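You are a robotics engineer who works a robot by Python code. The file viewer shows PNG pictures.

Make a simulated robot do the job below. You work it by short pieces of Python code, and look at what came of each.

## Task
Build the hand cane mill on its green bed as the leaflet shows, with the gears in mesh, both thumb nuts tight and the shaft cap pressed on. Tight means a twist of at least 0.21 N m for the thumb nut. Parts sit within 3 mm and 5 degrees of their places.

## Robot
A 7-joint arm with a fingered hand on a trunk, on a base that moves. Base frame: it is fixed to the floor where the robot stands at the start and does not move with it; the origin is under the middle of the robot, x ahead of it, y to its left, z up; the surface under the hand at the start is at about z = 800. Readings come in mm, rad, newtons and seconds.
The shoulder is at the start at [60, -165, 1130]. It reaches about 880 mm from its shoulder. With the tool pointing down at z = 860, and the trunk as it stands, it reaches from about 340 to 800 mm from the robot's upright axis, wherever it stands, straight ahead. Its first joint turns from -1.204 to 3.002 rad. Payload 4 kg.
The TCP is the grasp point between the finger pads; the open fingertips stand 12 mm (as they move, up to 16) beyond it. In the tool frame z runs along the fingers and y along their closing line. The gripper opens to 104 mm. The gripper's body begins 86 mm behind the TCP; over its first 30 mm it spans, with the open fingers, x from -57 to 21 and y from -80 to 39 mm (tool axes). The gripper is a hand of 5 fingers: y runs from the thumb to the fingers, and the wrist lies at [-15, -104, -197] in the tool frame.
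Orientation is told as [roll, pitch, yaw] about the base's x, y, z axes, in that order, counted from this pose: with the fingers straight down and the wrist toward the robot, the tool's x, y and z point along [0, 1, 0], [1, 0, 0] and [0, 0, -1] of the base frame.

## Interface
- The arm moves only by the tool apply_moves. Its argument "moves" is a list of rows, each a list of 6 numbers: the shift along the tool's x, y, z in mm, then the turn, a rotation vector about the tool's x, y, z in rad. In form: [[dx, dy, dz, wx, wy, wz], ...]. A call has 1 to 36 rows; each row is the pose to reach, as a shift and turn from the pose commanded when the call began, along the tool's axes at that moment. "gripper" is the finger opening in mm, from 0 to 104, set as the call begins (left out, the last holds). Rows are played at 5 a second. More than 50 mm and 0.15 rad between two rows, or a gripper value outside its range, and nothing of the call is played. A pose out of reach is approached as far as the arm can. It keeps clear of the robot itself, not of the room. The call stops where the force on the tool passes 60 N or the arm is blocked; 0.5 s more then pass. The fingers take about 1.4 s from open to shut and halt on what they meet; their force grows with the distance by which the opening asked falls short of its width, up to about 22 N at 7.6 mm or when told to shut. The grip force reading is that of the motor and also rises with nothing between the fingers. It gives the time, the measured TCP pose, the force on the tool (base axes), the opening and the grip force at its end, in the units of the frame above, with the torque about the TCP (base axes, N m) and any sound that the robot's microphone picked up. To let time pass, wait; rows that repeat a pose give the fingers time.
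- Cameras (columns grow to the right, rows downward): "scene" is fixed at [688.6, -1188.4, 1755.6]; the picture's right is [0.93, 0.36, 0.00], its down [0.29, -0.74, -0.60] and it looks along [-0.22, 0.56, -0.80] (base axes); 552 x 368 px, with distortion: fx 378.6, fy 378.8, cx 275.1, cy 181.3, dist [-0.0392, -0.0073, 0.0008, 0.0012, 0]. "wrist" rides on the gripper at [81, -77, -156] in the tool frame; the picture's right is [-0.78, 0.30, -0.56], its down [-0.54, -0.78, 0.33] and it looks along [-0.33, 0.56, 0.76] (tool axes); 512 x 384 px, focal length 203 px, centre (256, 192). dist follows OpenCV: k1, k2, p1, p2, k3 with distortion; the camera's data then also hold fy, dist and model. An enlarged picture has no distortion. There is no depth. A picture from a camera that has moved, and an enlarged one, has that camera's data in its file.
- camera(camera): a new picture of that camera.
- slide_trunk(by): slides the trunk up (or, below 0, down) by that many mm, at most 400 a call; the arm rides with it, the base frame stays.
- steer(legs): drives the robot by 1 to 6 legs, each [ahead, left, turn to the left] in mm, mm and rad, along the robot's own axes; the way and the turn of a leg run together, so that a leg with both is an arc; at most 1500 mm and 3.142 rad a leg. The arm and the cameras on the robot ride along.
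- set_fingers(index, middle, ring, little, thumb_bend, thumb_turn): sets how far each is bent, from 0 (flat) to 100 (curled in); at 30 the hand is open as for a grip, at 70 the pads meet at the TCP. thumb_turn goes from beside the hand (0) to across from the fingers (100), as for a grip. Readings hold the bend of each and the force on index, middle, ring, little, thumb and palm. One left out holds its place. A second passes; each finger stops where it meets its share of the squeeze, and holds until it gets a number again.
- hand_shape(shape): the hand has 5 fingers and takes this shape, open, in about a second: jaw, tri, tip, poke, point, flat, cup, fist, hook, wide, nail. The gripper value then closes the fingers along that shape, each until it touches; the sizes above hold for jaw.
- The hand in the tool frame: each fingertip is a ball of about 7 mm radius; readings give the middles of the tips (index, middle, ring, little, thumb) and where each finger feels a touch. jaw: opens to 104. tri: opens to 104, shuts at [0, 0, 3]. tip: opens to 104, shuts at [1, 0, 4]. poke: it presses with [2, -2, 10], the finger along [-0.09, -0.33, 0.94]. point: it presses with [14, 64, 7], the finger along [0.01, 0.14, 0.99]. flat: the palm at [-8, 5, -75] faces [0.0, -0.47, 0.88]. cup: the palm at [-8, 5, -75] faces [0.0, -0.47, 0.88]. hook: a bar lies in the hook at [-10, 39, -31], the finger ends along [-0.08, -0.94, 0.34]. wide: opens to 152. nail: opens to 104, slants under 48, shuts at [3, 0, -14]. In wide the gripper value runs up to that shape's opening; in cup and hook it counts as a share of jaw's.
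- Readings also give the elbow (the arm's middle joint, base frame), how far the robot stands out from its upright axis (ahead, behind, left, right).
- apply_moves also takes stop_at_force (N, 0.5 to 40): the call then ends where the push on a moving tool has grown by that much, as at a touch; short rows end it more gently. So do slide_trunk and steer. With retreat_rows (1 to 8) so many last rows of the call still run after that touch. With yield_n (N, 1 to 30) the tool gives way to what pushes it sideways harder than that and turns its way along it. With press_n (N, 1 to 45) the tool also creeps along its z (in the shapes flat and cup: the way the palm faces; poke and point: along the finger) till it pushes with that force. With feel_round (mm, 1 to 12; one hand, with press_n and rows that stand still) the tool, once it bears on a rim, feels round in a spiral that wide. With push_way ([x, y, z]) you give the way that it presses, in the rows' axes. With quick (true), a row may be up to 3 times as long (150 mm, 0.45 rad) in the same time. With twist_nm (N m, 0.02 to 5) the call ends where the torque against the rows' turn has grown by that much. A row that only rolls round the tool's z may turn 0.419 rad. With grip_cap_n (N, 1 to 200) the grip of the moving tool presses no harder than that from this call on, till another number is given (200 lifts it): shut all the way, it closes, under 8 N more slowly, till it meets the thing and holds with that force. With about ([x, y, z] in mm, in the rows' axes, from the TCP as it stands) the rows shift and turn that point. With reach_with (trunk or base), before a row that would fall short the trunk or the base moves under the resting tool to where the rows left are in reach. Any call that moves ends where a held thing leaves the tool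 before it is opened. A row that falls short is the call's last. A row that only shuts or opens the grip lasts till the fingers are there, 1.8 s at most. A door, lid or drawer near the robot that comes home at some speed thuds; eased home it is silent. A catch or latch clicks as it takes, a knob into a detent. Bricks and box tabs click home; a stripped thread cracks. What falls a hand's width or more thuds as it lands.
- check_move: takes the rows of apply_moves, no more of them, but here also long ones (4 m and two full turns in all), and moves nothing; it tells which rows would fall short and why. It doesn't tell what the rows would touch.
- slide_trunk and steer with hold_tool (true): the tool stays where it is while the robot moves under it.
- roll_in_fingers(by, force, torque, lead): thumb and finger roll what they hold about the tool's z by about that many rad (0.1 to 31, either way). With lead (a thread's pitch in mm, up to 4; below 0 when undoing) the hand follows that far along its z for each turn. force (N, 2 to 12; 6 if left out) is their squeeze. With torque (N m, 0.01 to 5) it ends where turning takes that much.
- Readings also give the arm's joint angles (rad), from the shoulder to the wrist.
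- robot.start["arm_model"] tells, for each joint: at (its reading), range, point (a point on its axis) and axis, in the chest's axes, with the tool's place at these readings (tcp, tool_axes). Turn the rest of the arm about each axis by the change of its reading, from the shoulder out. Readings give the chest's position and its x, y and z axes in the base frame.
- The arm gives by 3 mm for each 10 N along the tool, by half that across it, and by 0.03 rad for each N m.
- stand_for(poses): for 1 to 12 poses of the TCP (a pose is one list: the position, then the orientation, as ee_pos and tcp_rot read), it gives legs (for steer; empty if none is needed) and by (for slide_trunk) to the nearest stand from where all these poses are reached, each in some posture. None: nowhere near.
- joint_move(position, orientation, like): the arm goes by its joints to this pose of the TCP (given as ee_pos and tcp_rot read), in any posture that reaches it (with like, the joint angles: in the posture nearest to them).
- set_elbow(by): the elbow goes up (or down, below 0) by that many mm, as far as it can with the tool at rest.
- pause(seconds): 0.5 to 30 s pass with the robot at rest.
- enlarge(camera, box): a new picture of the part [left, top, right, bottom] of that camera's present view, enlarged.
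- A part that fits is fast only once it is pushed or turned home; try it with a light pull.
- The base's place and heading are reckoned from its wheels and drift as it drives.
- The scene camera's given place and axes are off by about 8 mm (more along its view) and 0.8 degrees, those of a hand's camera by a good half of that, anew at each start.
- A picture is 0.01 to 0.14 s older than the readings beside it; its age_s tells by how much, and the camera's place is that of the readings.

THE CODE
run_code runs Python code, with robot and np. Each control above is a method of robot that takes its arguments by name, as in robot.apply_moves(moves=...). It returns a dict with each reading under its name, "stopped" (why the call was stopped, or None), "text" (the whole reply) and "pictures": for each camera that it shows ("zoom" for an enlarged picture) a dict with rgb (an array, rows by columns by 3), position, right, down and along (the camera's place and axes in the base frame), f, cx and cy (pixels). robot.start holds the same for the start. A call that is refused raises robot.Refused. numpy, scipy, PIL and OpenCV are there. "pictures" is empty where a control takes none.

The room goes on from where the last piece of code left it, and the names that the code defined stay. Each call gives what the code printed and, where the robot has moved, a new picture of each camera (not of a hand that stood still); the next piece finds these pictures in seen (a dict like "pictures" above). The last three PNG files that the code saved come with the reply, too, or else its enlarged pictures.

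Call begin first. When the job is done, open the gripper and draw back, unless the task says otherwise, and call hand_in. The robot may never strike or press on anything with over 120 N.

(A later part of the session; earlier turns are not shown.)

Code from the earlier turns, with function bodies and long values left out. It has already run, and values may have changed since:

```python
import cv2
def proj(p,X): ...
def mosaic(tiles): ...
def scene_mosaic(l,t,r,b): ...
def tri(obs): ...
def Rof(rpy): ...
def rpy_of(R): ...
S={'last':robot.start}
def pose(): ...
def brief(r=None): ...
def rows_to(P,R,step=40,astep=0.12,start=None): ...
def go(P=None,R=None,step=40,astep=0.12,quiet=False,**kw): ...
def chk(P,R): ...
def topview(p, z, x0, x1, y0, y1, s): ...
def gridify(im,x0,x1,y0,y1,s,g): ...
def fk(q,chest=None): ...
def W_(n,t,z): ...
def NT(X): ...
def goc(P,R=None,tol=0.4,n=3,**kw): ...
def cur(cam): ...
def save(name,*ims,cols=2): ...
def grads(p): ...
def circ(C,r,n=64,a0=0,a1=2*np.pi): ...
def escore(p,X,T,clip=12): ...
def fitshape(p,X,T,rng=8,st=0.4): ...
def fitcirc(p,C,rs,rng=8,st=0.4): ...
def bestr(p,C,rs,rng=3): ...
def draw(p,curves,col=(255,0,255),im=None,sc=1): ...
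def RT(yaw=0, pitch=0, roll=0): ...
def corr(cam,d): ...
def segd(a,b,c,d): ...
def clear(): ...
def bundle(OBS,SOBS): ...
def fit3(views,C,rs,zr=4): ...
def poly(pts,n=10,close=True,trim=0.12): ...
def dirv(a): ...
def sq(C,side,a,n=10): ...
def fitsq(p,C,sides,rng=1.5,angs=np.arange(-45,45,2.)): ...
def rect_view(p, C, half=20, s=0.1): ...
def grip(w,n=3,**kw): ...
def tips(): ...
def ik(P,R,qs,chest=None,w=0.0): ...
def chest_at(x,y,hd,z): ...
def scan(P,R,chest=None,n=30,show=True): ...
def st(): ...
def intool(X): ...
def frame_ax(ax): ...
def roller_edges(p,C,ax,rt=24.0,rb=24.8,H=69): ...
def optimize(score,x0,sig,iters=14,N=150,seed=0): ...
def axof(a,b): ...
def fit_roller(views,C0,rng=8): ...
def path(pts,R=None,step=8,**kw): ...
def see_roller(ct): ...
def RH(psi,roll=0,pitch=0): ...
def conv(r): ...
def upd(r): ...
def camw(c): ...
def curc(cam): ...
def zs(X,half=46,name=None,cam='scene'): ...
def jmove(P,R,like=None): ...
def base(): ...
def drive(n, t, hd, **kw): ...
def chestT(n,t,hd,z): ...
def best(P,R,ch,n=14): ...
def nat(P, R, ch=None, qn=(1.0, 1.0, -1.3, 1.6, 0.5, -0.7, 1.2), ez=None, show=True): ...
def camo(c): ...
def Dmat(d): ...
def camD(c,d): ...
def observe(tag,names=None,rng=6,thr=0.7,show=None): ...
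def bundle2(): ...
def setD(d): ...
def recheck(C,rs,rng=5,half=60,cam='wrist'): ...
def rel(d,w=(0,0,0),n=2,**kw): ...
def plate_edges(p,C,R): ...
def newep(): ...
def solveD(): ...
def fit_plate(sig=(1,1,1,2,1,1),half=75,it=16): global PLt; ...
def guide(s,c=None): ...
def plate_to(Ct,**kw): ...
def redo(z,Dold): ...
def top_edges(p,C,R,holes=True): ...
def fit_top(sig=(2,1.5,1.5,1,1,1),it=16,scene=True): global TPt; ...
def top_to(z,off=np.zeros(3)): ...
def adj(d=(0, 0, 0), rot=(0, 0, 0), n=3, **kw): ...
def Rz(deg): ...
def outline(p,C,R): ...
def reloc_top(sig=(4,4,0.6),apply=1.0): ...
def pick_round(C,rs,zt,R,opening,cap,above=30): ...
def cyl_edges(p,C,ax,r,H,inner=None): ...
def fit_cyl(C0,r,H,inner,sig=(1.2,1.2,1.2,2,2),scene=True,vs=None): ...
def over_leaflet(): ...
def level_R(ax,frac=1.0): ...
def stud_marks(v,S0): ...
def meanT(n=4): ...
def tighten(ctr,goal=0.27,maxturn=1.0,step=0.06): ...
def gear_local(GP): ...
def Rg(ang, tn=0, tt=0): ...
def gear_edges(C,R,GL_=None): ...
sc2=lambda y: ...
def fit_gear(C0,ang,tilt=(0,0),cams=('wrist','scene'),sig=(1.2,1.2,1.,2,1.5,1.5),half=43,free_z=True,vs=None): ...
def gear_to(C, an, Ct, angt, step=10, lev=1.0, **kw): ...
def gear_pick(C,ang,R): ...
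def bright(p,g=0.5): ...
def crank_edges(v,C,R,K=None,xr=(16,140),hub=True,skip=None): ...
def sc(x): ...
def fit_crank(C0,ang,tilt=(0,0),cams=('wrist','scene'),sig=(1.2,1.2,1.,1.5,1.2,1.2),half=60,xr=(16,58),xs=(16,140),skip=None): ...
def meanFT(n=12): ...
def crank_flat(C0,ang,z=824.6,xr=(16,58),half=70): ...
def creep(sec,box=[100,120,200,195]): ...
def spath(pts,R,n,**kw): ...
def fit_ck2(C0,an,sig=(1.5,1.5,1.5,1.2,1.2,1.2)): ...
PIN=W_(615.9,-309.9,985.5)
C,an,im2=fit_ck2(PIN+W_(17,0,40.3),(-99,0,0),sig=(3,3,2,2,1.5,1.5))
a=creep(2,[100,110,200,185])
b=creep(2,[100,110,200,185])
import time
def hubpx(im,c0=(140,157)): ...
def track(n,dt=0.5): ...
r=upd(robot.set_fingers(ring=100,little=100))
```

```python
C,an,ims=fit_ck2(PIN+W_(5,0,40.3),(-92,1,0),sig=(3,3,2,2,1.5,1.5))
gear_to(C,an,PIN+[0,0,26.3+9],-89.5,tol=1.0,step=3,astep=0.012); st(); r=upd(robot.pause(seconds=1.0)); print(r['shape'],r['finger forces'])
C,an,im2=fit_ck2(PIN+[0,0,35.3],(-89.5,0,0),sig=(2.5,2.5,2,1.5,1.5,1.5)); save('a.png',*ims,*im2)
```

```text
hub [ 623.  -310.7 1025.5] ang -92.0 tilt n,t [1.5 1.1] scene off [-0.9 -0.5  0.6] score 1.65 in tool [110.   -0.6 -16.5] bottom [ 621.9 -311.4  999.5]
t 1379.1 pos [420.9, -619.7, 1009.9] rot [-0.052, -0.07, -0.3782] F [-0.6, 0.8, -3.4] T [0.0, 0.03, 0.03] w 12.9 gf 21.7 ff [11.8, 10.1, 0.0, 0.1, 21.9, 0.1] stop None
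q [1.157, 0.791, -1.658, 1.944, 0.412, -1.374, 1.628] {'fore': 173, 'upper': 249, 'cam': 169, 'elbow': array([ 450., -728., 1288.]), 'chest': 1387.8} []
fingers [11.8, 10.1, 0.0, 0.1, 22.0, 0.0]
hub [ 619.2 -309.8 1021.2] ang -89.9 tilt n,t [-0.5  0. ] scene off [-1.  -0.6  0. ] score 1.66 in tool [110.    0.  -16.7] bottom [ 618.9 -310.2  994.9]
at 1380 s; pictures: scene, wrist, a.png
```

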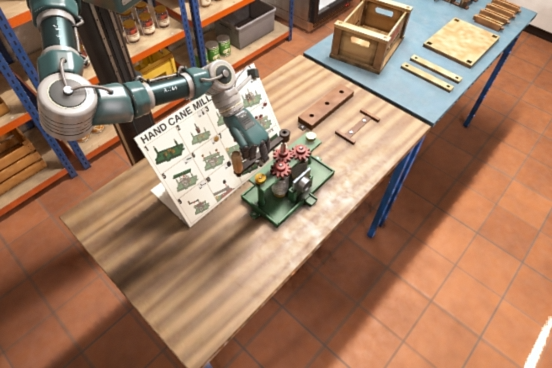

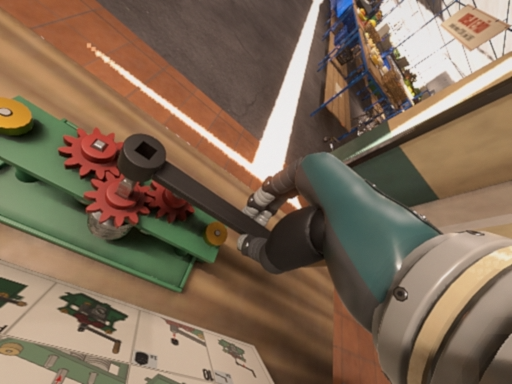

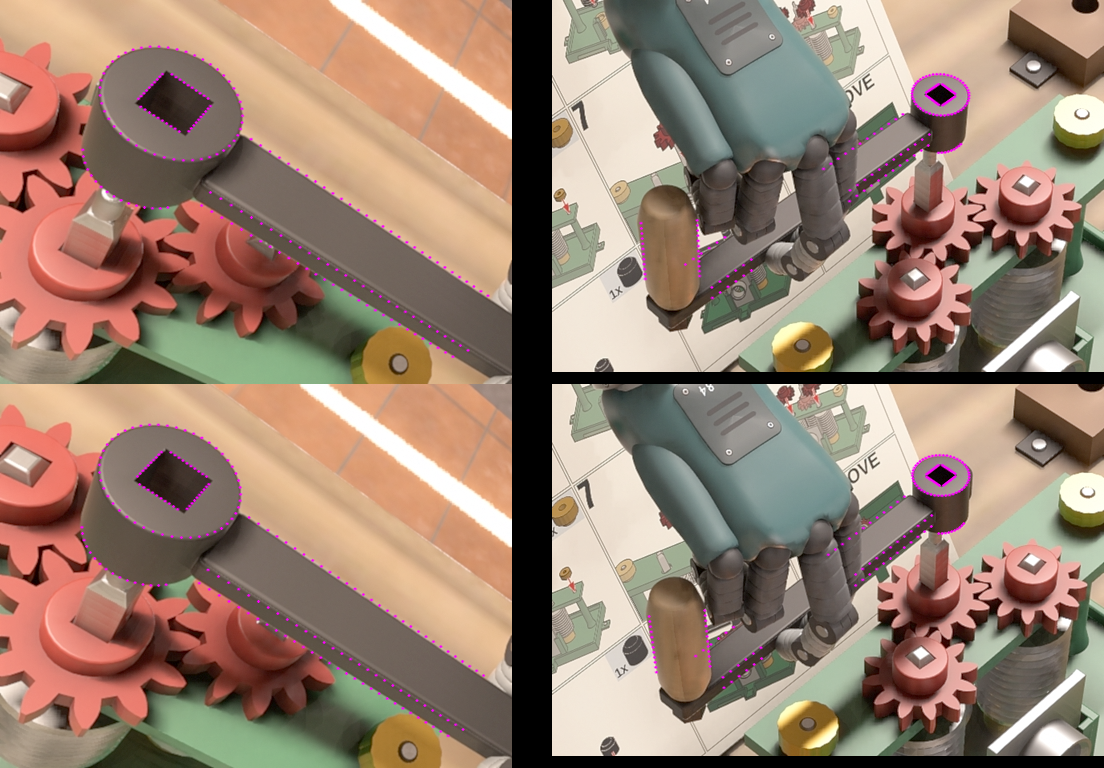

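```python
adj((-2.6,0.2,-5),n=4); upd(robot.pause(seconds=0.5))
C,an,im2=fit_ck2(PIN+[0,0,30.3],(-89.7,0,0),sig=(1.5,1.5,1.5,1,1,1))
Cc,ac,im3=fit_gear(W_(615.9,-309.7,942.3),-1.3,sig=(1,1,1,1,.5,.5)); save('a.png',*im2,*im3)
```

```text
t 1381.3 pos [417.8, -617.1, 1005.2] rot [-0.048, -0.068, -0.3782] F [-0.4, -0.3, -2.3] T [0.03, -0.01, 0.01] w 12.9 gf 23.0 ff [12.0, 10.1, 0.0, 0.1, 22.0, 0.0] stop None
hub [ 615.8 -308.  1015.8] ang -90.1 tilt n,t [-0.8  0. ] scene off [-0.8 -0.4  0.6] score 1.67 in tool [110.2   0.6 -15.9] bottom [ 615.8 -308.2  989.8]
hub [ 615.9 -308.5  941.4] ang -1.3 tilt n,t [-0.4  0.3] scene off [-0.7 -0.4  0.1] score 1.25 in tool [113.3  -4.4  58.3]
at 1382 s; pictures: scene, wrist, a.png
```

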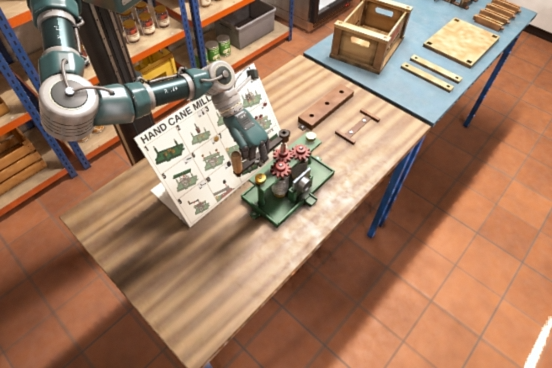

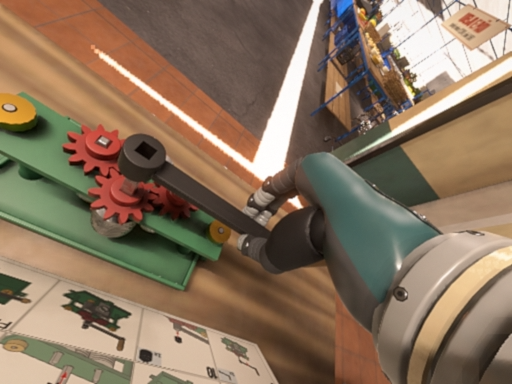

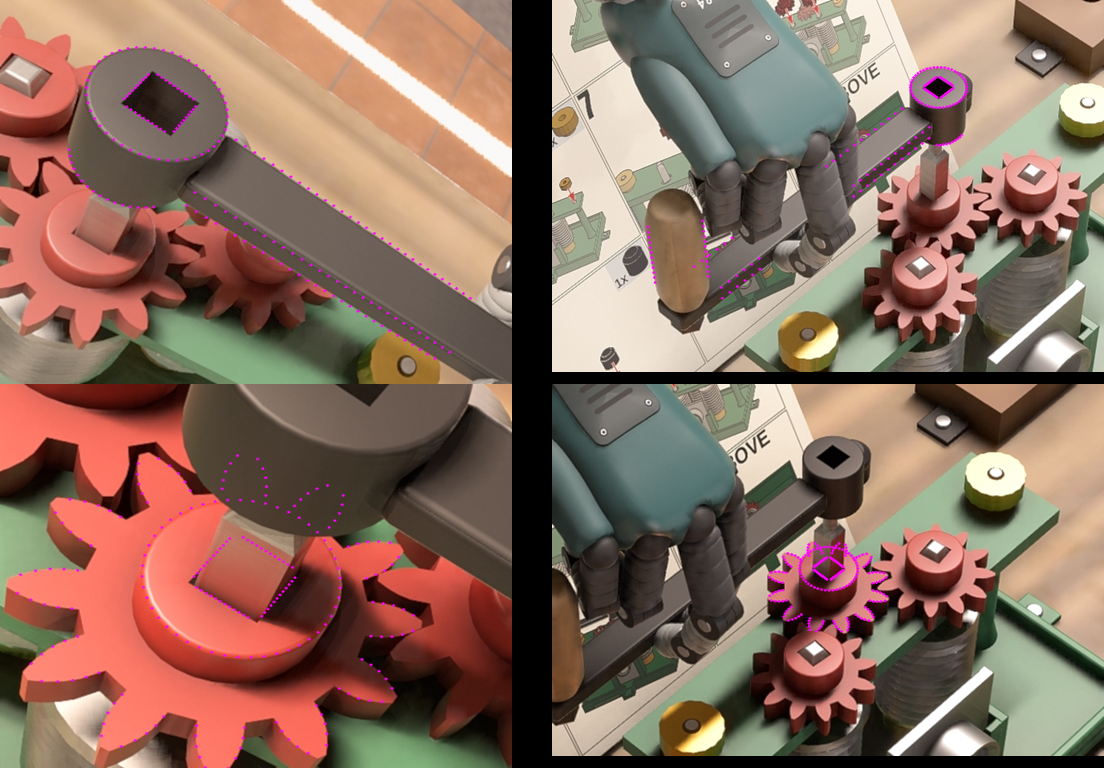

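```python
r=adj((0,-0.7,-14),n=9,stop_at_force=2); r=upd(robot.pause(seconds=1)); brief(r); print(r['mean force'])
p,Rc=pose(); C,an,im2=fit_ck2(p+Rc@[110.2,0.3,-16.3],(-90,-0.5,0),sig=(1.5,1.5,1.5,1,1,1)); save('a.png',*im2)
```

```text
t 1384.0 pos [416.8, -619.5, 992.2] rot [-0.048, -0.068, -0.3782] F [-0.3, 0.4, -3.0] T [0.0, -0.02, 0.03] w 12.9 gf 22.1 ff [11.9, 10.1, 0.0, 0.0, 22.0, 0.0] stop None
t 1385.0 pos [416.7, -619.7, 992.4] rot [-0.048, -0.068, -0.3782] F [-0.4, -0.4, -3.5] T [-0.02, -0.01, 0.0] w 12.9 gf 21.6 ff [12.0, 10.0, 0.1, 0.1, 22.0, 0.0] stop None
[0.09, 0.06, -3.33]
hub [ 615.9 -310.9 1002.9] ang -89.9 tilt n,t [-0.7  0.1] scene off [-0.7 -0.2  0.2] score 1.66 in tool [110.6   0.6 -15.8] bottom [ 615.9 -311.   976.7]
at 1385 s; pictures: scene, wrist, a.png
```

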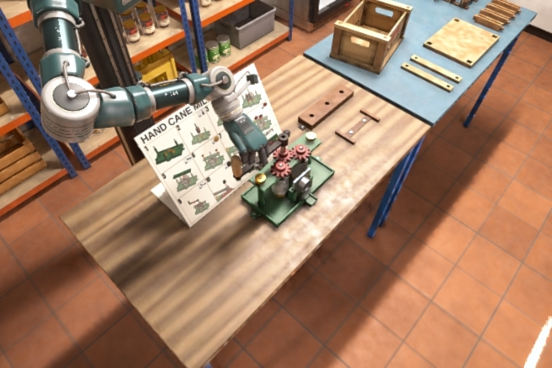

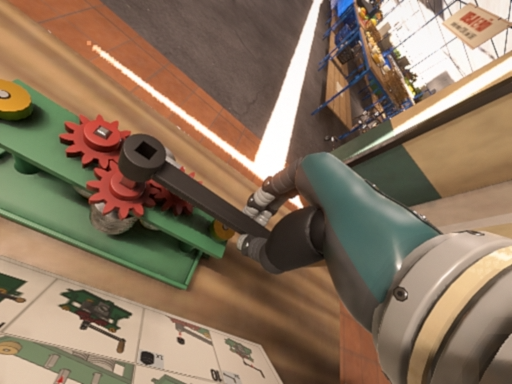

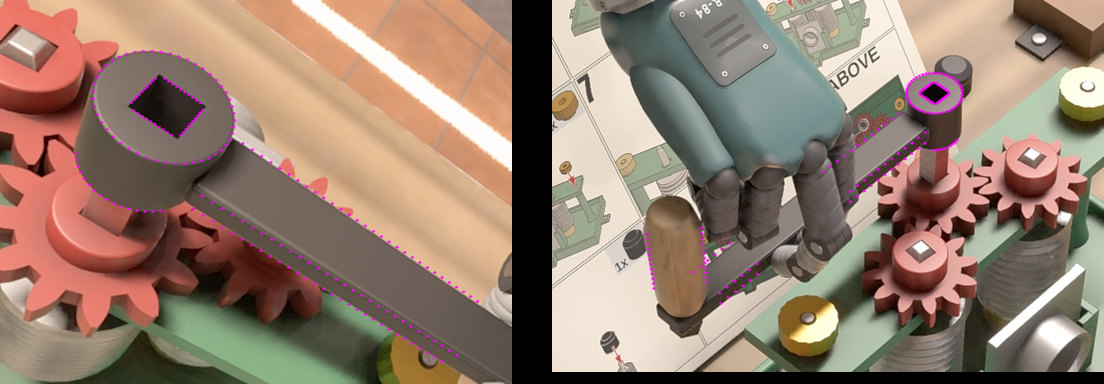

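```python
r=adj((0,1.0,-14),n=10,stop_at_force=2); r=upd(robot.pause(seconds=1)); brief(r); print(r['mean force'])
p,Rc=pose(); C,an,im2=fit_ck2(p+Rc@[110.2,0.3,-16.3],(-90,-0.5,0),sig=(1.5,1.5,1.5,1,1,1)); save('a.png',*im2)
```

```text
t 1387.4 pos [416.7, -618.1, 977.3] rot [-0.048, -0.068, -0.3782] F [0.1, 0.0, -2.9] T [0.03, 0.0, 0.01] w 12.9 gf 21.3 ff [11.9, 10.0, 0.0, 0.1, 22.0, 0.1] stop None
t 1388.4 pos [416.8, -618.0, 977.5] rot [-0.048, -0.068, -0.3782] F [0.7, -0.3, -2.4] T [0.02, 0.0, 0.01] w 12.9 gf 21.9 ff [12.0, 10.0, 0.0, 0.0, 22.0, 0.0] stop None
[0.28, 0.07, -3.41]
hub [ 615.6 -309.4  988.8] ang -90.1 tilt n,t [-0.6 -0.1] scene off [-0.7 -0.   0.5] score 1.63 in tool [110.4   0.8 -16.6] bottom [ 615.5 -309.4  962.7]
at 1388 s; pictures: scene, wrist, a.png
```

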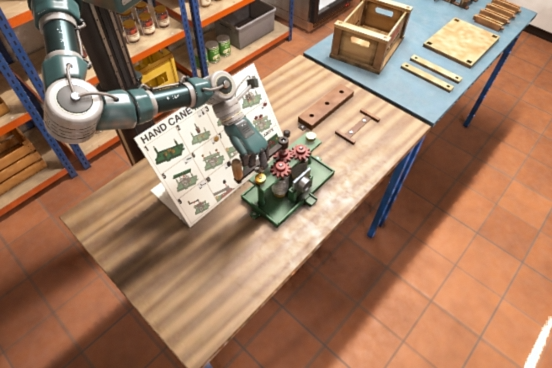

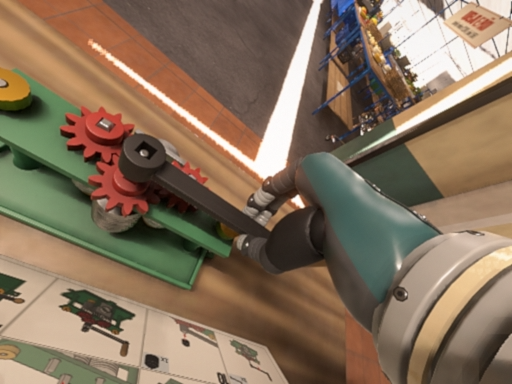

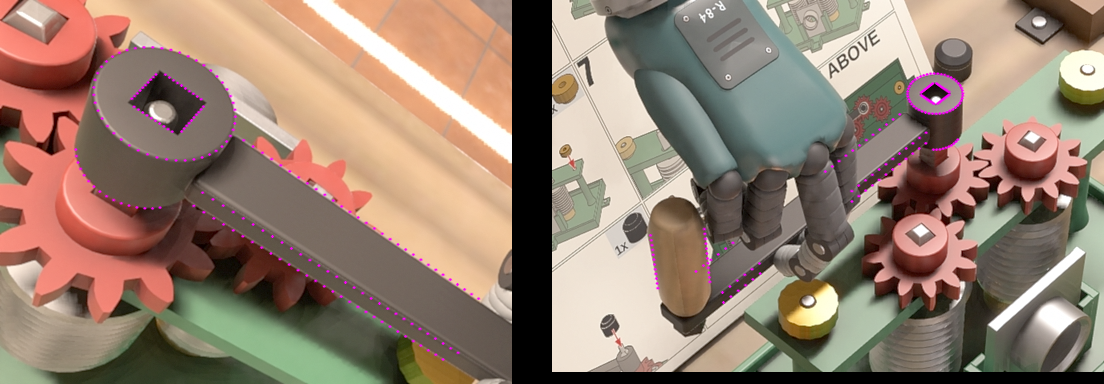

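```python
r=adj((0.2,-0.3,-12),n=8,stop_at_force=2); r=upd(robot.pause(seconds=0.5)); print(r['mean force']); st()
p,Rc=pose(); C,an,im1=fit_ck2(p+Rc@[110.2,0.3,-16.3],(-90,-0.5,0),sig=(1.5,1.5,1.5,1,1,1))
if abs(an[2])<1.5:
    r=adj((0,0,941.6+26.3-C[2]),n=8,stop_at_force=2); r=upd(robot.pause(seconds=1)); brief(r); print(r['mean force']); st()
    p,Rc=pose(); C,an,im2=fit_ck2(p+Rc@[110.2,0.3,-16.3],(-90,-0.5,0),sig=(1.5,1.5,1.5,1,1,1)); save('a.png',*im1,*im2)
```

```text
t 1390.4 pos [417.9, -616.7, 965.5] rot [-0.048, -0.07, -0.3782] F [0.2, -0.9, -2.1] T [0.04, -0.04, 0.01] w 12.8 gf 22.0 ff [12.2, 10.3, 0.1, 0.0, 22.0, 0.0] stop None
[0.59, -0.61, -2.12]
q [1.082, 0.752, -1.693, 1.862, 0.325, -1.312, 1.677] {'fore': 141, 'upper': 226, 'cam': 141, 'elbow': array([ 448., -719., 1265.]), 'chest': 1389.7} []
hub [ 615.3 -310.4  980.5] ang -90.0 tilt n,t [-0.9 -2.5] scene off [-0.1  0.   0.3] score 1.62 in tool [107.6   0.5 -20.3] bottom [ 615.7 -309.2  954.4]
at 1391 s; pictures: scene, wrist, 2098_zoom.png, 2099_zoom.png
```

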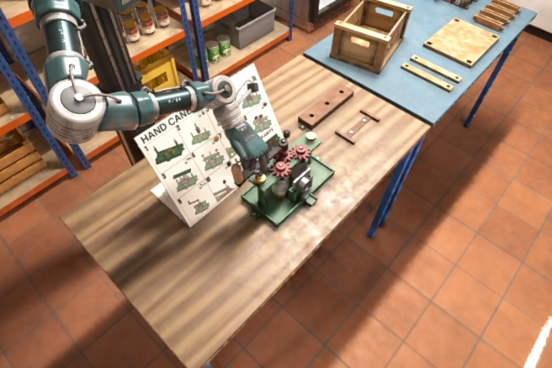

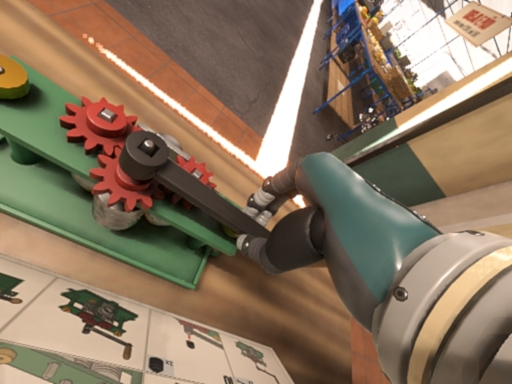

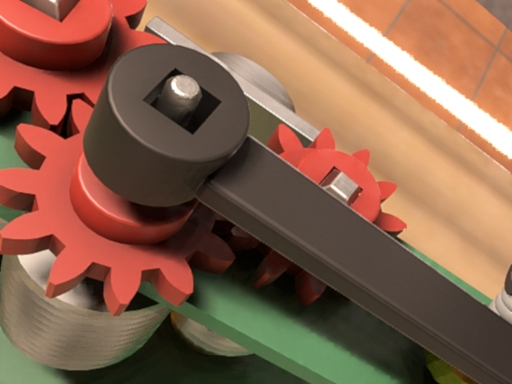

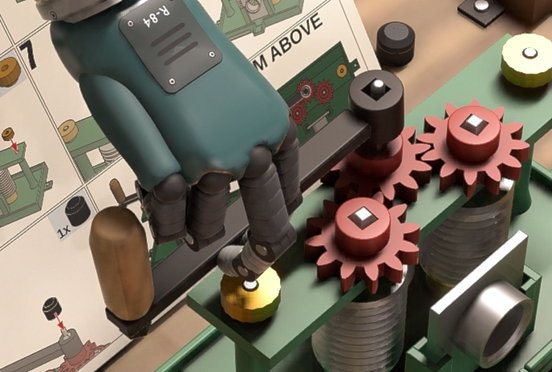

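```python
def FT(n=8):
    T,F=meanFT(n); print('F n,t,z',NT(F).round(2).tolist(),'T n,t,z',NT(T).round(3).tolist(),S['last']['finger forces']); return NT(F),NT(T)
FT(12); save('a.png',*im1,zs(W_(616,-312,960),23),bright(zs(W_(616,-312,960),43,cam='wrist'),0.7))
```

```text
F n,t,z [0.63, -0.78, -2.34] T n,t,z [0.032, -0.004, -0.01] [12.3, 10.4, 0.1, 0.0, 22.0, 0.1]
at 1397 s; pictures: scene, wrist, a.png
```

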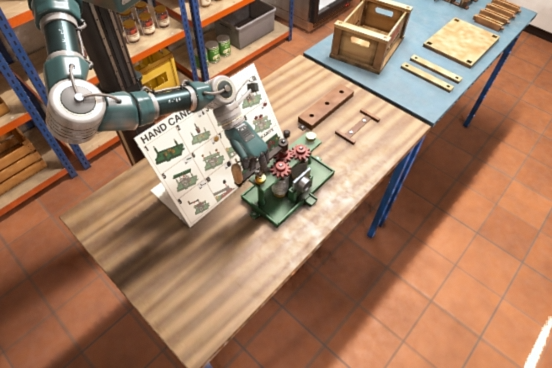

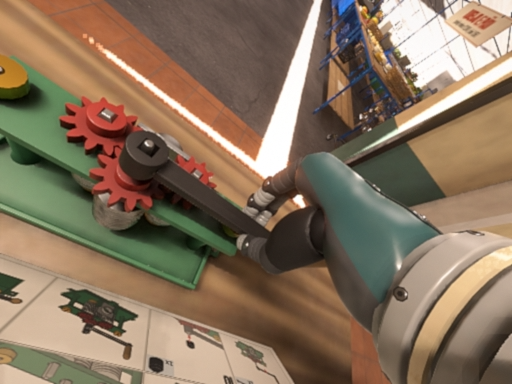

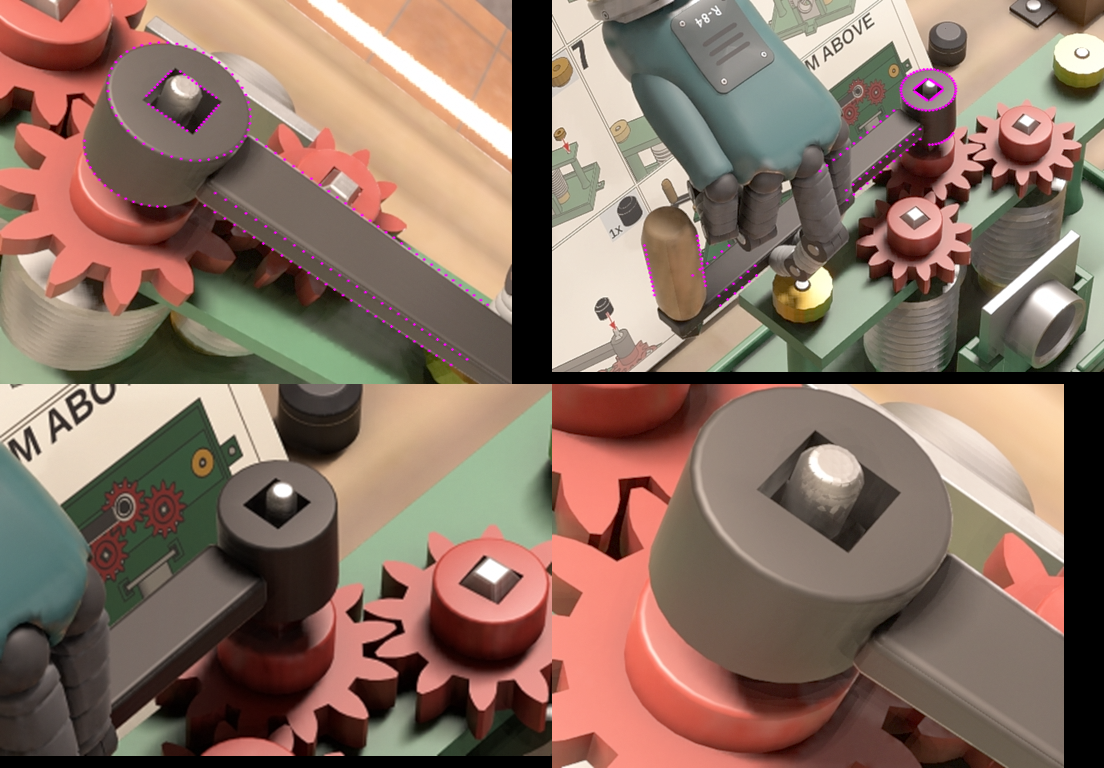

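```python
r=adj((0.3,-0.8,4),(-3.5,0,0),n=6); FT(4)
p,Rc=pose(); C,an,im1=fit_ck2(W_(615.6,-309.8,978),(-90,-0.5,0),sig=(1.5,1.5,3,1,1,1.5)); save('a.png',*im1); st()
```

```text
t 1398.5 pos [417.3, -619.2, 969.1] rot [-0.111, -0.065, -0.3692] F [0.0, 0.6, -3.5] T [0.01, -0.02, 0.06] w 7.2 gf 19.1 ff [9.9, 9.2, 0.0, 0.1, 19.4, 0.0] stop None
F n,t,z [-0.39, 1.25, -3.4] T n,t,z [0.009, -0.01, 0.042] [9.9, 9.3, 0.1, 0.0, 19.6, 0.0]
hub [ 615.5 -309.8  979.2] ang -90.0 tilt n,t [-0.8 -0.1] scene off [-0.5  0.4  0.5] score 1.63 in tool [109.6   0.9 -22.4] bottom [ 615.7 -309.6  953.2]
q [1.1, 0.731, -1.698, 1.857, 0.351, -1.368, 1.635] {'fore': 144, 'upper': 225, 'cam': 143, 'elbow': array([ 452., -715., 1264.]), 'chest': 1389.7} []
at 1401 s; pictures: scene, wrist, a.png
```

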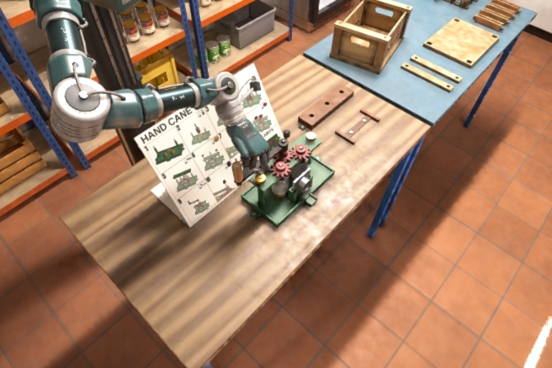

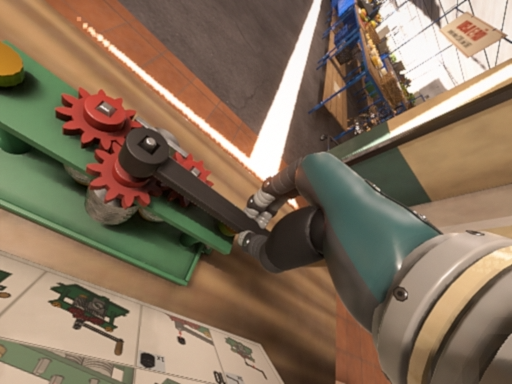

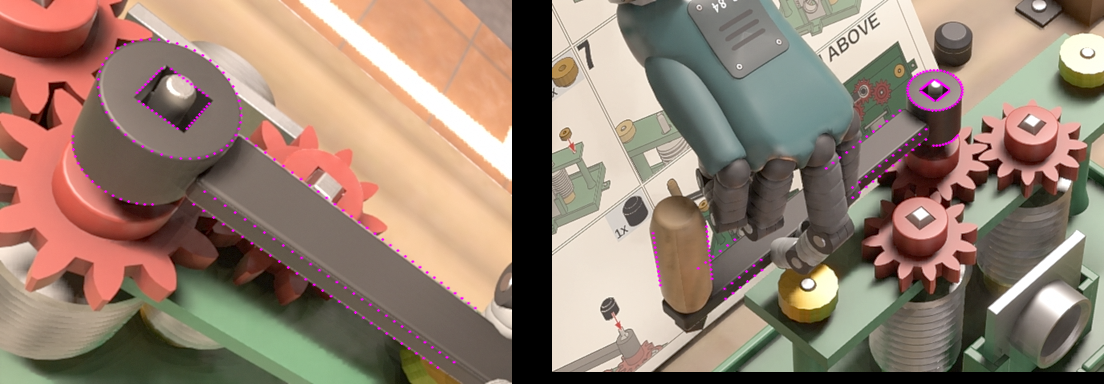

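```python
def wig(d,amp=(0.4,1.0),n=24,per=4,rot=(0,0,0),**kw):
    p,R=pose(); rows=[]
    for i in range(1,n+1):
        ph=2*np.pi*i/per; u=i/n; o=np.array(d,float)*[min(1,4*u),min(1,4*u),u]+[amp[0]*np.sin(ph/2),amp[1]*np.sin(ph),0]
        rows.append(list(map(float,np.r_[R.T@W_(*o),R.T@W_(*np.radians(rot))*u])))
    rows.append(rows[-1]); r=upd(robot.apply_moves(moves=rows,**kw)); brief(r); return r
r=wig((-0.2,0.7,-5)); FT(4)
p,Rc=pose(); C,an,im1=fit_ck2(W_(615.6,-309.8,975),(-90,-0.5,0),sig=(1.5,1.5,3,1,1,1.5)); save('a.png',*im1); st(); print(S['last']['fingertips'],S['last'].get('touch'))
```

```text
t 1405.6 pos [418.8, -616.8, 964.8] rot [-0.116, -0.067, -0.3742] F [-1.3, -1.6, -3.9] T [0.04, 0.01, -0.02] w 6.5 gf 18.5 ff [9.3, 9.7, 0.0, 0.0, 18.5, 0.0] stop None
F n,t,z [-0.06, -1.44, -3.24] T n,t,z [0.031, 0.01, 0.047] [9.3, 9.8, 0.0, 0.1, 18.7, 0.0]
hub [ 615.8 -310.   978.5] ang -89.8 tilt n,t [ 0.1 -1.8] scene off [-0.   0.4  0.2] score 1.56 in tool [106.3   0.3 -26. ] bottom [ 615.8 -309.   952.4]
q [1.086, 0.717, -1.691, 1.841, 0.34, -1.375, 1.639] {'fore': 142, 'upper': 224, 'cam': 141, 'elbow': array([ 452., -709., 1265.]), 'chest': 1389.0} []
[[7.1, 10.2, 3.4], [-8.2, 10.0, 3.1], [-25.2, -10.1, -63.4], [-35.3, -9.6, -66.7], [1.6, -11.3, 1.7]] [[7.4, 8.9, 4.2], [-7.8, 8.8, 2.9], None, None, [1.0, -9.8, 2.0]]
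at 1408 s; pictures: scene, wrist, a.png
```

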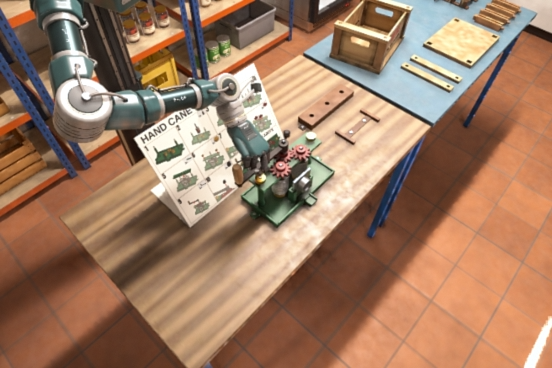

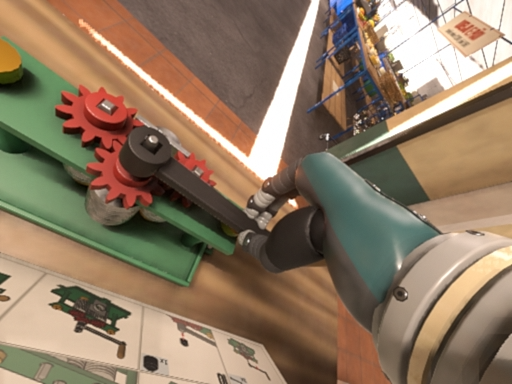

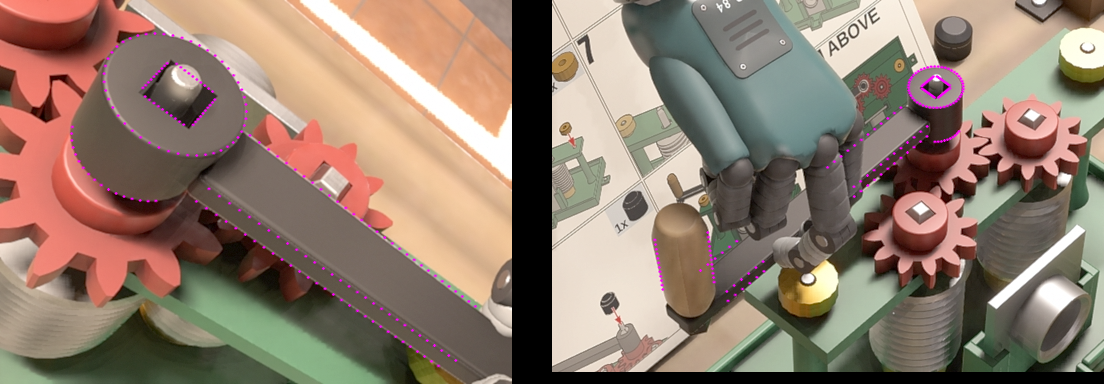

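```python
r=adj((0,-0.6,-3),(2,0,0),n=4); F,T=FT(2)
for i in range(3):
    if F[2]>-0.9: break
    r=adj((0,0,-2),n=2); F,T=FT(2)
print(S['last']['bend'])
r=upd(robot.set_fingers(index=57,middle=57,thumb_bend=56)); brief(r); print(r['fingertips'],r.get('touch'))
upd(robot.pause(seconds=0.5))
C,an,im1=fit_ck2(W_(615.6,-310,978),(-90,0,-3),sig=(1.5,1.5,3,1,1,1.5)); save('a.png',*im1); st()
```

```text
t 1408.7 pos [418.2, -618.8, 961.1] rot [-0.08, -0.064, -0.3722] F [0.7, 0.3, -2.2] T [0.01, 0.02, 0.01] w 6.5 gf 19.1 ff [9.3, 9.5, 0.0, 0.0, 18.8, 0.1] stop None
F n,t,z [0.11, 0.4, -2.44] T n,t,z [0.031, -0.009, 0.04] [9.4, 9.6, 0.1, 0.1, 18.8, 0.0]
t 1410.4 pos [417.2, -618.2, 960.5] rot [-0.08, -0.066, -0.3732] F [-0.2, 0.8, 1.3] T [0.01, -0.01, 0.02] w 6.3 gf 19.2 ff [9.4, 9.7, 0.0, 0.1, 19.4, 0.1] stop None
F n,t,z [-0.66, -0.07, 2.33] T n,t,z [0.021, -0.013, 0.03] [9.4, 9.8, 0.1, 0.0, 19.6, 0.1]
[68.0, 69.0, 100.0, 100.0, 65.0, 100.0]
t 1412.6 pos [418.3, -619.9, 959.1] rot [-0.08, -0.064, -0.3732] F [-0.4, 0.1, 0.3] T [-0.03, -0.03, 0.0] w 36.1 gf 0.0 ff [0.0, 0.0, 0.1, 0.0, 0.1, 0.0] stop None
[[5.4, 25.4, 4.7], [-11.0, 26.8, 3.7], [-25.2, -10.1, -63.4], [-36.1, -9.4, -67.4], [-2.9, -26.1, 2.6]] None
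hub [ 615.8 -311.3  977.6] ang -89.4 tilt n,t [ 0.5 -3.1] scene off [-0.1  0.1  0.2] score 1.56 in tool [108.6  -0.2 -27.2] bottom [ 615.5 -309.8  951.4]
q [1.084, 0.735, -1.7, 1.838, 0.335, -1.325, 1.658] {'fore': 140, 'upper': 221, 'cam': 140, 'elbow': array([ 448., -713., 1261.]), 'chest': 1389.5} []
at 1413 s; pictures: scene, wrist, a.png
```

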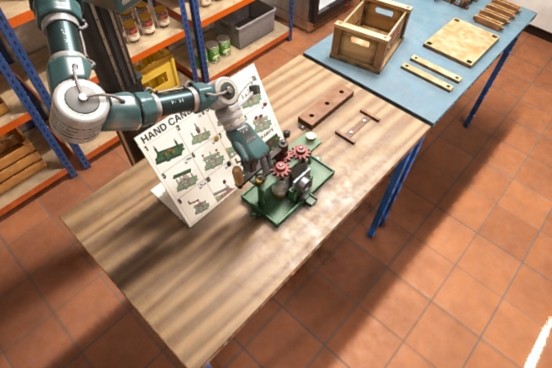

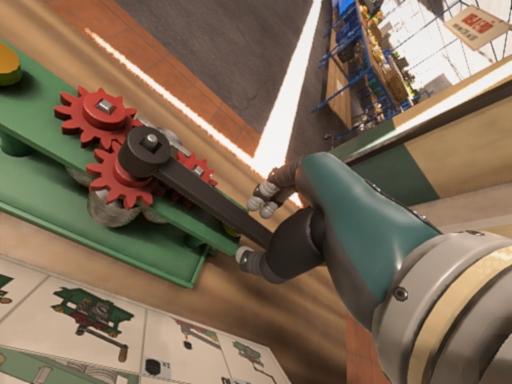

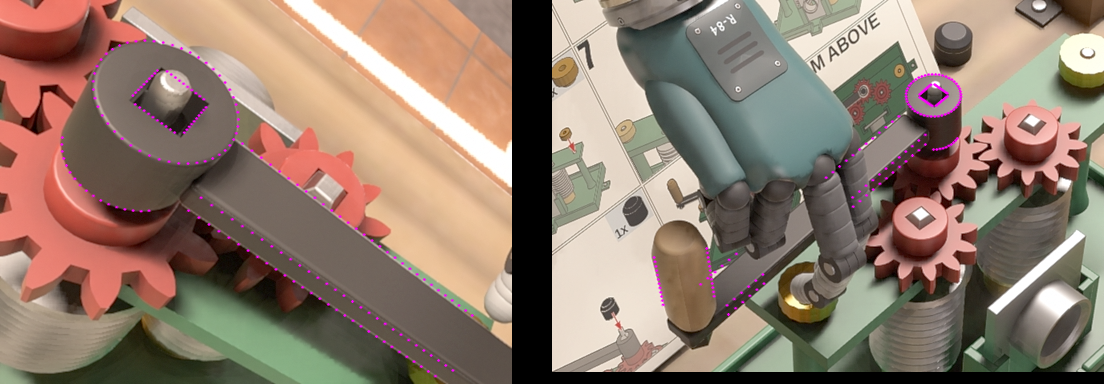

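```python
r=adj((0,4,30),n=6,stop_at_force=2.5)
if not r['stopped']:
    go(W_(616,-385,1045),RH(0),step=15); r=upd(robot.hand_shape(shape='poke')); print(r['fingertips'],r['bend'])
    R=RH(0); tipT=np.array(r['fingertips'][0])
    Pb=W_(615.7,-310.0+11.3,977.6+7)   # ball centre at first touch
    goc(Pb+[0,0,16]-R@tipT,R,tol=0.6,step=15); st(); r=upd(robot.pause(seconds=0.5)); print(r['fingertips'],NT(tips()[0]))
    zw=zs(Pb,43,cam='wrist'); zc=zs(Pb,30)
    save('a.png',*[draw(v,[tips()[0],Pb-[0,0,7]],im=bright(v,0.7)) for v in (zw,zc)])
```

```text
t 1414.7 pos [419.0, -615.0, 988.7] rot [-0.083, -0.065, -0.3722] F [-0.4, 0.1, 0.1] T [-0.01, -0.01, 0.0] w 36.1 gf 0.0 ff [0.1, 0.0, 0.0, 0.1, 0.1, 0.1] stop None
t 1416.8 pos [431.5, -584.9, 1045.0] rot [0.006, -0.002, -0.3762] F [-0.3, -0.3, -0.3] T [0.0, -0.02, 0.0] w 36.1 gf 0.1 ff [0.1, 0.0, 0.0, 0.1, 0.0, 0.1] stop None
[[2.4, 5.4, 4.0], [-8.5, -2.5, -45.1], [-24.5, -7.2, -49.0], [-38.0, -9.8, -56.1], [11.3, 0.1, -37.7]] [68.0, 92.0, 91.0, 92.0, 100.0, 94.0]
t 1422.0 pos [456.4, -504.5, 1004.8] rot [0.0, 0.0, -0.3792] F [-0.5, 0.5, 0.3] T [-0.04, 0.01, 0.03] w 0.1 gf 0.1 ff [0.0, 0.0, 0.0, 0.0, 0.1, 0.0] stop None
q [1.159, 0.475, -1.618, 1.728, 0.51, -1.429, 1.663] {'fore': 178, 'upper': 214, 'cam': 173, 'elbow': array([ 479., -627., 1264.]), 'chest': 1390.4} []
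[[1.8, -0.6, 3.1], [-9.3, -3.8, -46.9], [-25.2, -6.7, -54.9], [-37.0, -9.2, -62.0], [6.5, -3.1, -41.4]] [ 609.7 -298.7 1001.8]
at 1423 s; pictures: scene, wrist, a.png
```

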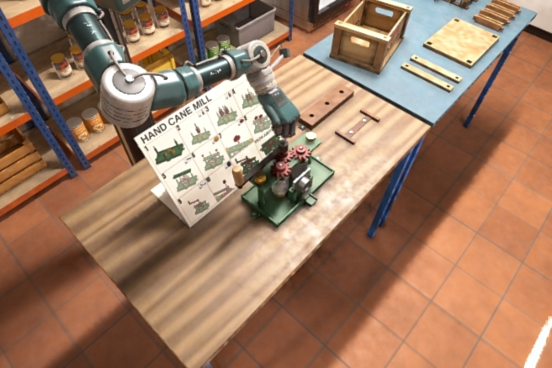

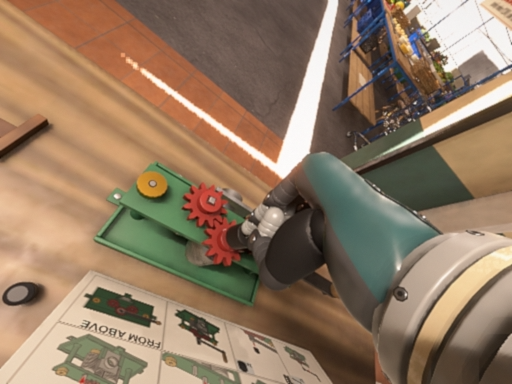

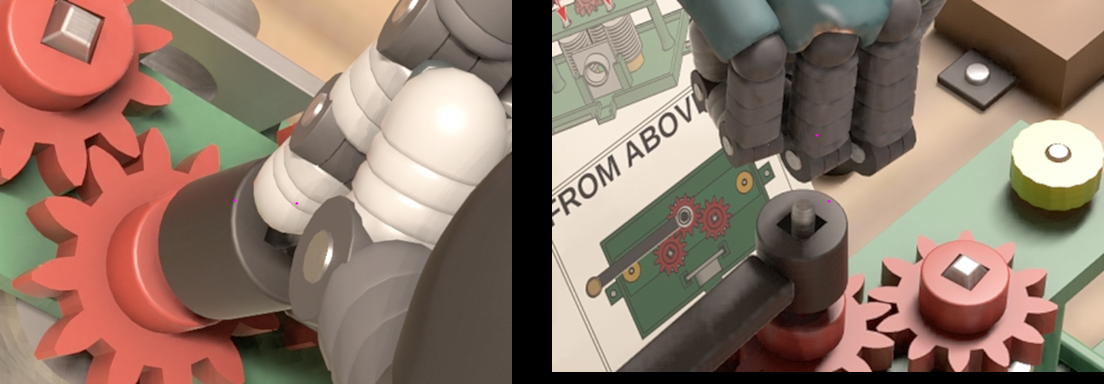

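```python
tipT=np.array([1.9,-0.9,3.2]); Pb=W_(615.7,-310.3+11.3,984.6)
goc(Pb+[0,0,8]-R@tipT,R,tol=0.6,step=5); r=upd(robot.pause(seconds=0.5)); print(NT(tips()[0]))
r=adj((0,0,-12),n=8,stop_at_force=2.5); r=upd(robot.pause(seconds=0.5)); brief(r); print(NT(tips()[0]),r.get('touch'),NT(r['mean force']))
zw=zs(Pb,43,cam='wrist'); zc=zs(Pb,30)
save('a.png',*[draw(v,[tips()[0],Pb-[0,0,7]],im=bright(v,0.7)) for v in (zw,zc)])
```

```text
t 1425.0 pos [462.3, -506.6, 995.3] rot [0.002, -0.002, -0.3702] F [0.4, -0.2, -0.6] T [0.02, 0.0, -0.02] w 0.1 gf 0.1 ff [0.0, 0.0, 0.1, 0.0, 0.0, 0.0] stop None
[ 616.7 -298.6  991.7]
t 1427.2 pos [463.1, -507.3, 990.1] rot [0.002, -0.002, -0.3702] F [0.0, 0.5, -0.2] T [-0.02, 0.01, 0.0] w 0.1 gf 0.1 ff [0.1, 0.1, 0.0, 0.0, 0.0, 0.0] stop stopped in row 6: the force on the tool changed by as much as was asked; the commanded pose now lies on the row's line, as far along as the tool got
t 1427.8 pos [463.1, -507.3, 990.2] rot [0.002, -0.002, -0.3702] F [0.0, -0.1, -0.1] T [0.03, -0.01, 0.0] w 0.1 gf 0.0 ff [0.3, 0.0, 0.0, 0.0, 0.1, 0.0] stop None
[ 618.6 -298.3  987.4] None [0.2 0.1 0.1]
at 1428 s; pictures: scene, wrist, a.png
```

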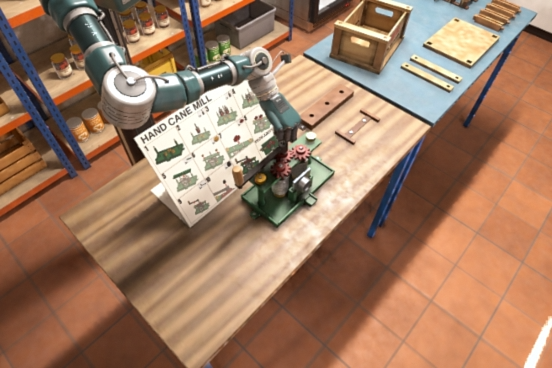

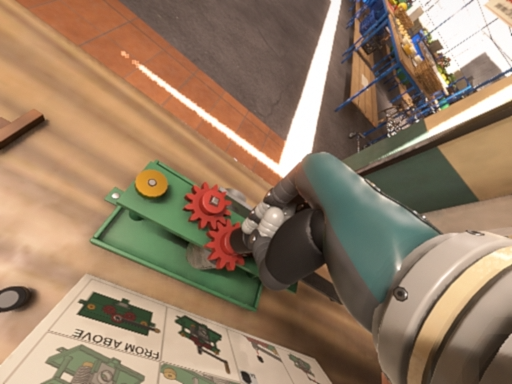

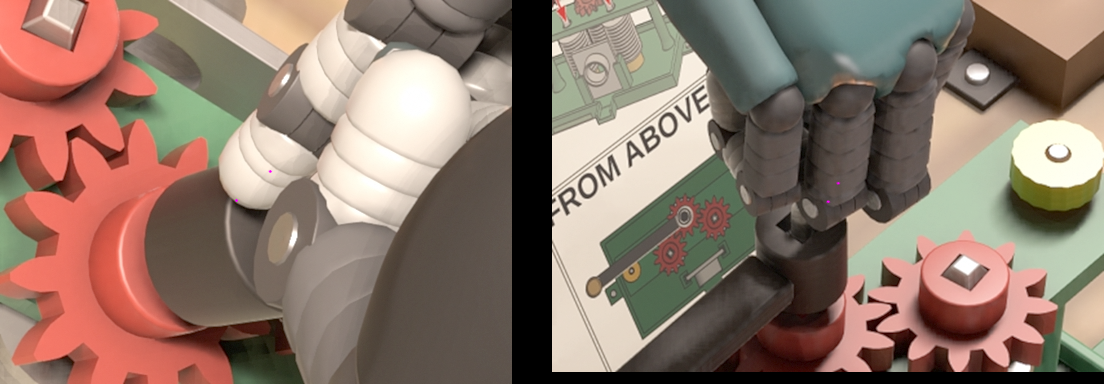

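```python
adj((-1.8,-1.2,0.8),n=2); r=upd(robot.pause(seconds=0.5)); print(NT(tips()[0]))
r=adj((0,0,-14),n=14,stop_at_force=20); r=upd(robot.pause(seconds=0.5)); brief(r); print(NT(tips()[0]),r['fingertips'][0],r.get('touch'),NT(r['mean force']))
zw=zs(Pb-[0,0,12],43,cam='wrist'); zc=zs(Pb-[0,0,12],30)
save('a.png',*[draw(v,[tips()[0]],im=bright(v,0.7)) for v in (zw,zc)])
```

```text
t 1428.5 pos [459.7, -508.7, 990.6] rot [0.002, -0.002, -0.3702] F [-0.5, 0.0, -0.1] T [-0.01, 0.0, 0.02] w 0.1 gf 0.0 ff [0.3, 0.0, 0.0, 0.0, 0.0, 0.0] stop None
[ 616.  -301.1  986.8]
t 1432.6 pos [460.8, -505.3, 980.3] rot [0.004, -0.005, -0.3682] F [-0.1, -0.7, 6.1] T [0.01, -0.02, 0.0] w 0.1 gf 0.1 ff [7.0, 0.1, 0.0, 0.0, 0.0, 0.0] stop None
t 1433.1 pos [460.7, -506.2, 979.9] rot [0.006, -0.005, -0.3682] F [-1.0, 0.5, 7.1] T [0.03, -0.04, -0.01] w 0.1 gf 0.0 ff [7.9, 0.0, 0.0, 0.1, 0.0, 0.1] stop None
[ 615.5 -298.4  976.9] [2.0, 0.5, 3.0] [[2.2, 3.4, 11.8], None, None, None, None] [-0.9 -0.   8. ]
at 1433 s; pictures: scene, wrist, a.png
```

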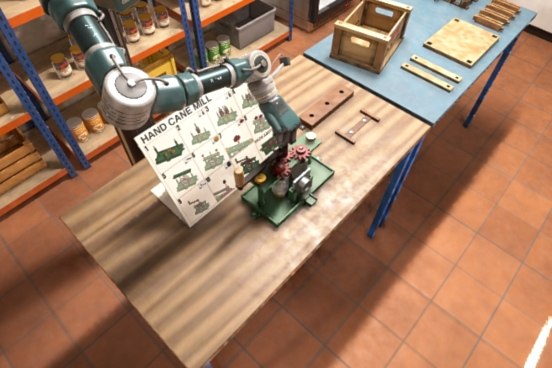

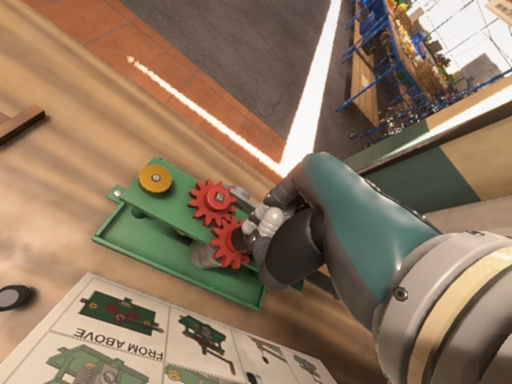

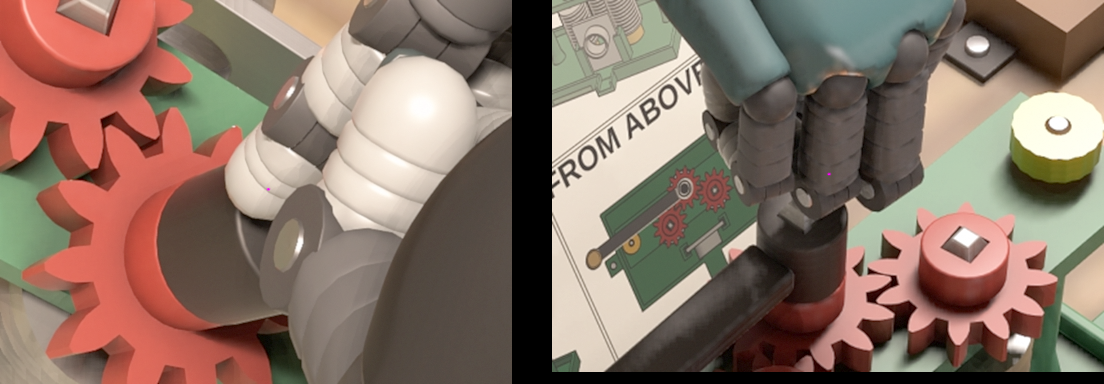

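```python
r=adj((0,-0.3,-4),n=5,stop_at_force=8); r=upd(robot.pause(seconds=0.5)); brief(r); print(NT(tips()[0]),NT(r['mean force']))
adj((0,1,15),n=5); adj((0,0,50),n=4)
path([W_(640,-350,1075),W_(665,-420,1080)],RH(0),step=20); st(); upd(robot.pause(seconds=0.5))
C,an,im1=fit_ck2(W_(615.6,-310.5,968.6),(-89.5,0,-2),sig=(1.5,1.5,2,1,1,1))
Cc,ac,im3=fit_gear(W_(644.9,-266,942.3),8.5,sig=(1,1,1,1,.5,.5))
save('a.png',*im1,bright(zs(W_(616,-312,955),23),0.7),bright(zs(W_(616,-312,955),43,cam='wrist'),0.7))
```

```text
t 1434.8 pos [462.8, -505.0, 978.8] rot [0.008, -0.007, -0.3692] F [-1.3, 0.0, 12.2] T [-0.01, -0.04, -0.01] w 0.1 gf 0.0 ff [12.6, 0.0, 0.0, 0.0, 0.0, 0.0] stop None
t 1435.3 pos [462.3, -504.9, 978.7] rot [0.008, -0.007, -0.3692] F [-1.6, -0.6, 11.7] T [-0.01, -0.08, 0.0] w 0.1 gf 0.0 ff [12.0, 0.0, 0.0, 0.0, 0.1, 0.0] stop None
[ 614.4 -296.1  975.9] [-1.7 -0.6 12.6]
t 1436.9 pos [460.4, -505.1, 986.8] rot [0.002, -0.001, -0.3712] F [0.9, 0.6, -0.1] T [-0.03, -0.04, 0.0] w 0.1 gf 0.1 ff [0.0, 0.0, 0.1, 0.0, 0.0, 0.0] stop None
t 1438.1 pos [462.8, -505.6, 1037.1] rot [0.002, -0.003, -0.3712] F [-0.5, -0.4, 0.2] T [-0.02, 0.02, 0.05] w 0.1 gf 0.0 ff [0.0, 0.1, 0.0, 0.0, 0.1, 0.0] stop None
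t 1440.6 pos [459.8, -636.4, 1079.1] rot [0.004, 0.0, -0.3782] F [0.2, -0.2, 0.1] T [0.02, 0.01, 0.02] w 0.1 gf 0.1 ff [0.0, 0.0, 0.0, 0.0, 0.0, 0.1] stop None
q [1.265, 0.826, -1.518, 1.873, 0.675, -1.333, 1.428] {'fore': 254, 'upper': 274, 'cam': 259, 'elbow': array([ 456., -736., 1316.]), 'chest': 1388.9} []
hub [ 616.6 -310.7  968.5] ang -89.9 tilt n,t [ 0.9 -1.5] scene off [-0.3  0.4  0.3] score 1.57 in tool [111.6 -46.4 111.1] bottom [ 616.  -309.8  942.3]
hub [ 645.2 -266.8  942.8] ang 8.6 tilt n,t [0.1 0.2] scene off [-0.1  0.4  0.2] score 1.59 in tool [155.5 -17.8 136.9]
at 1441 s; pictures: scene, wrist, a.png
```

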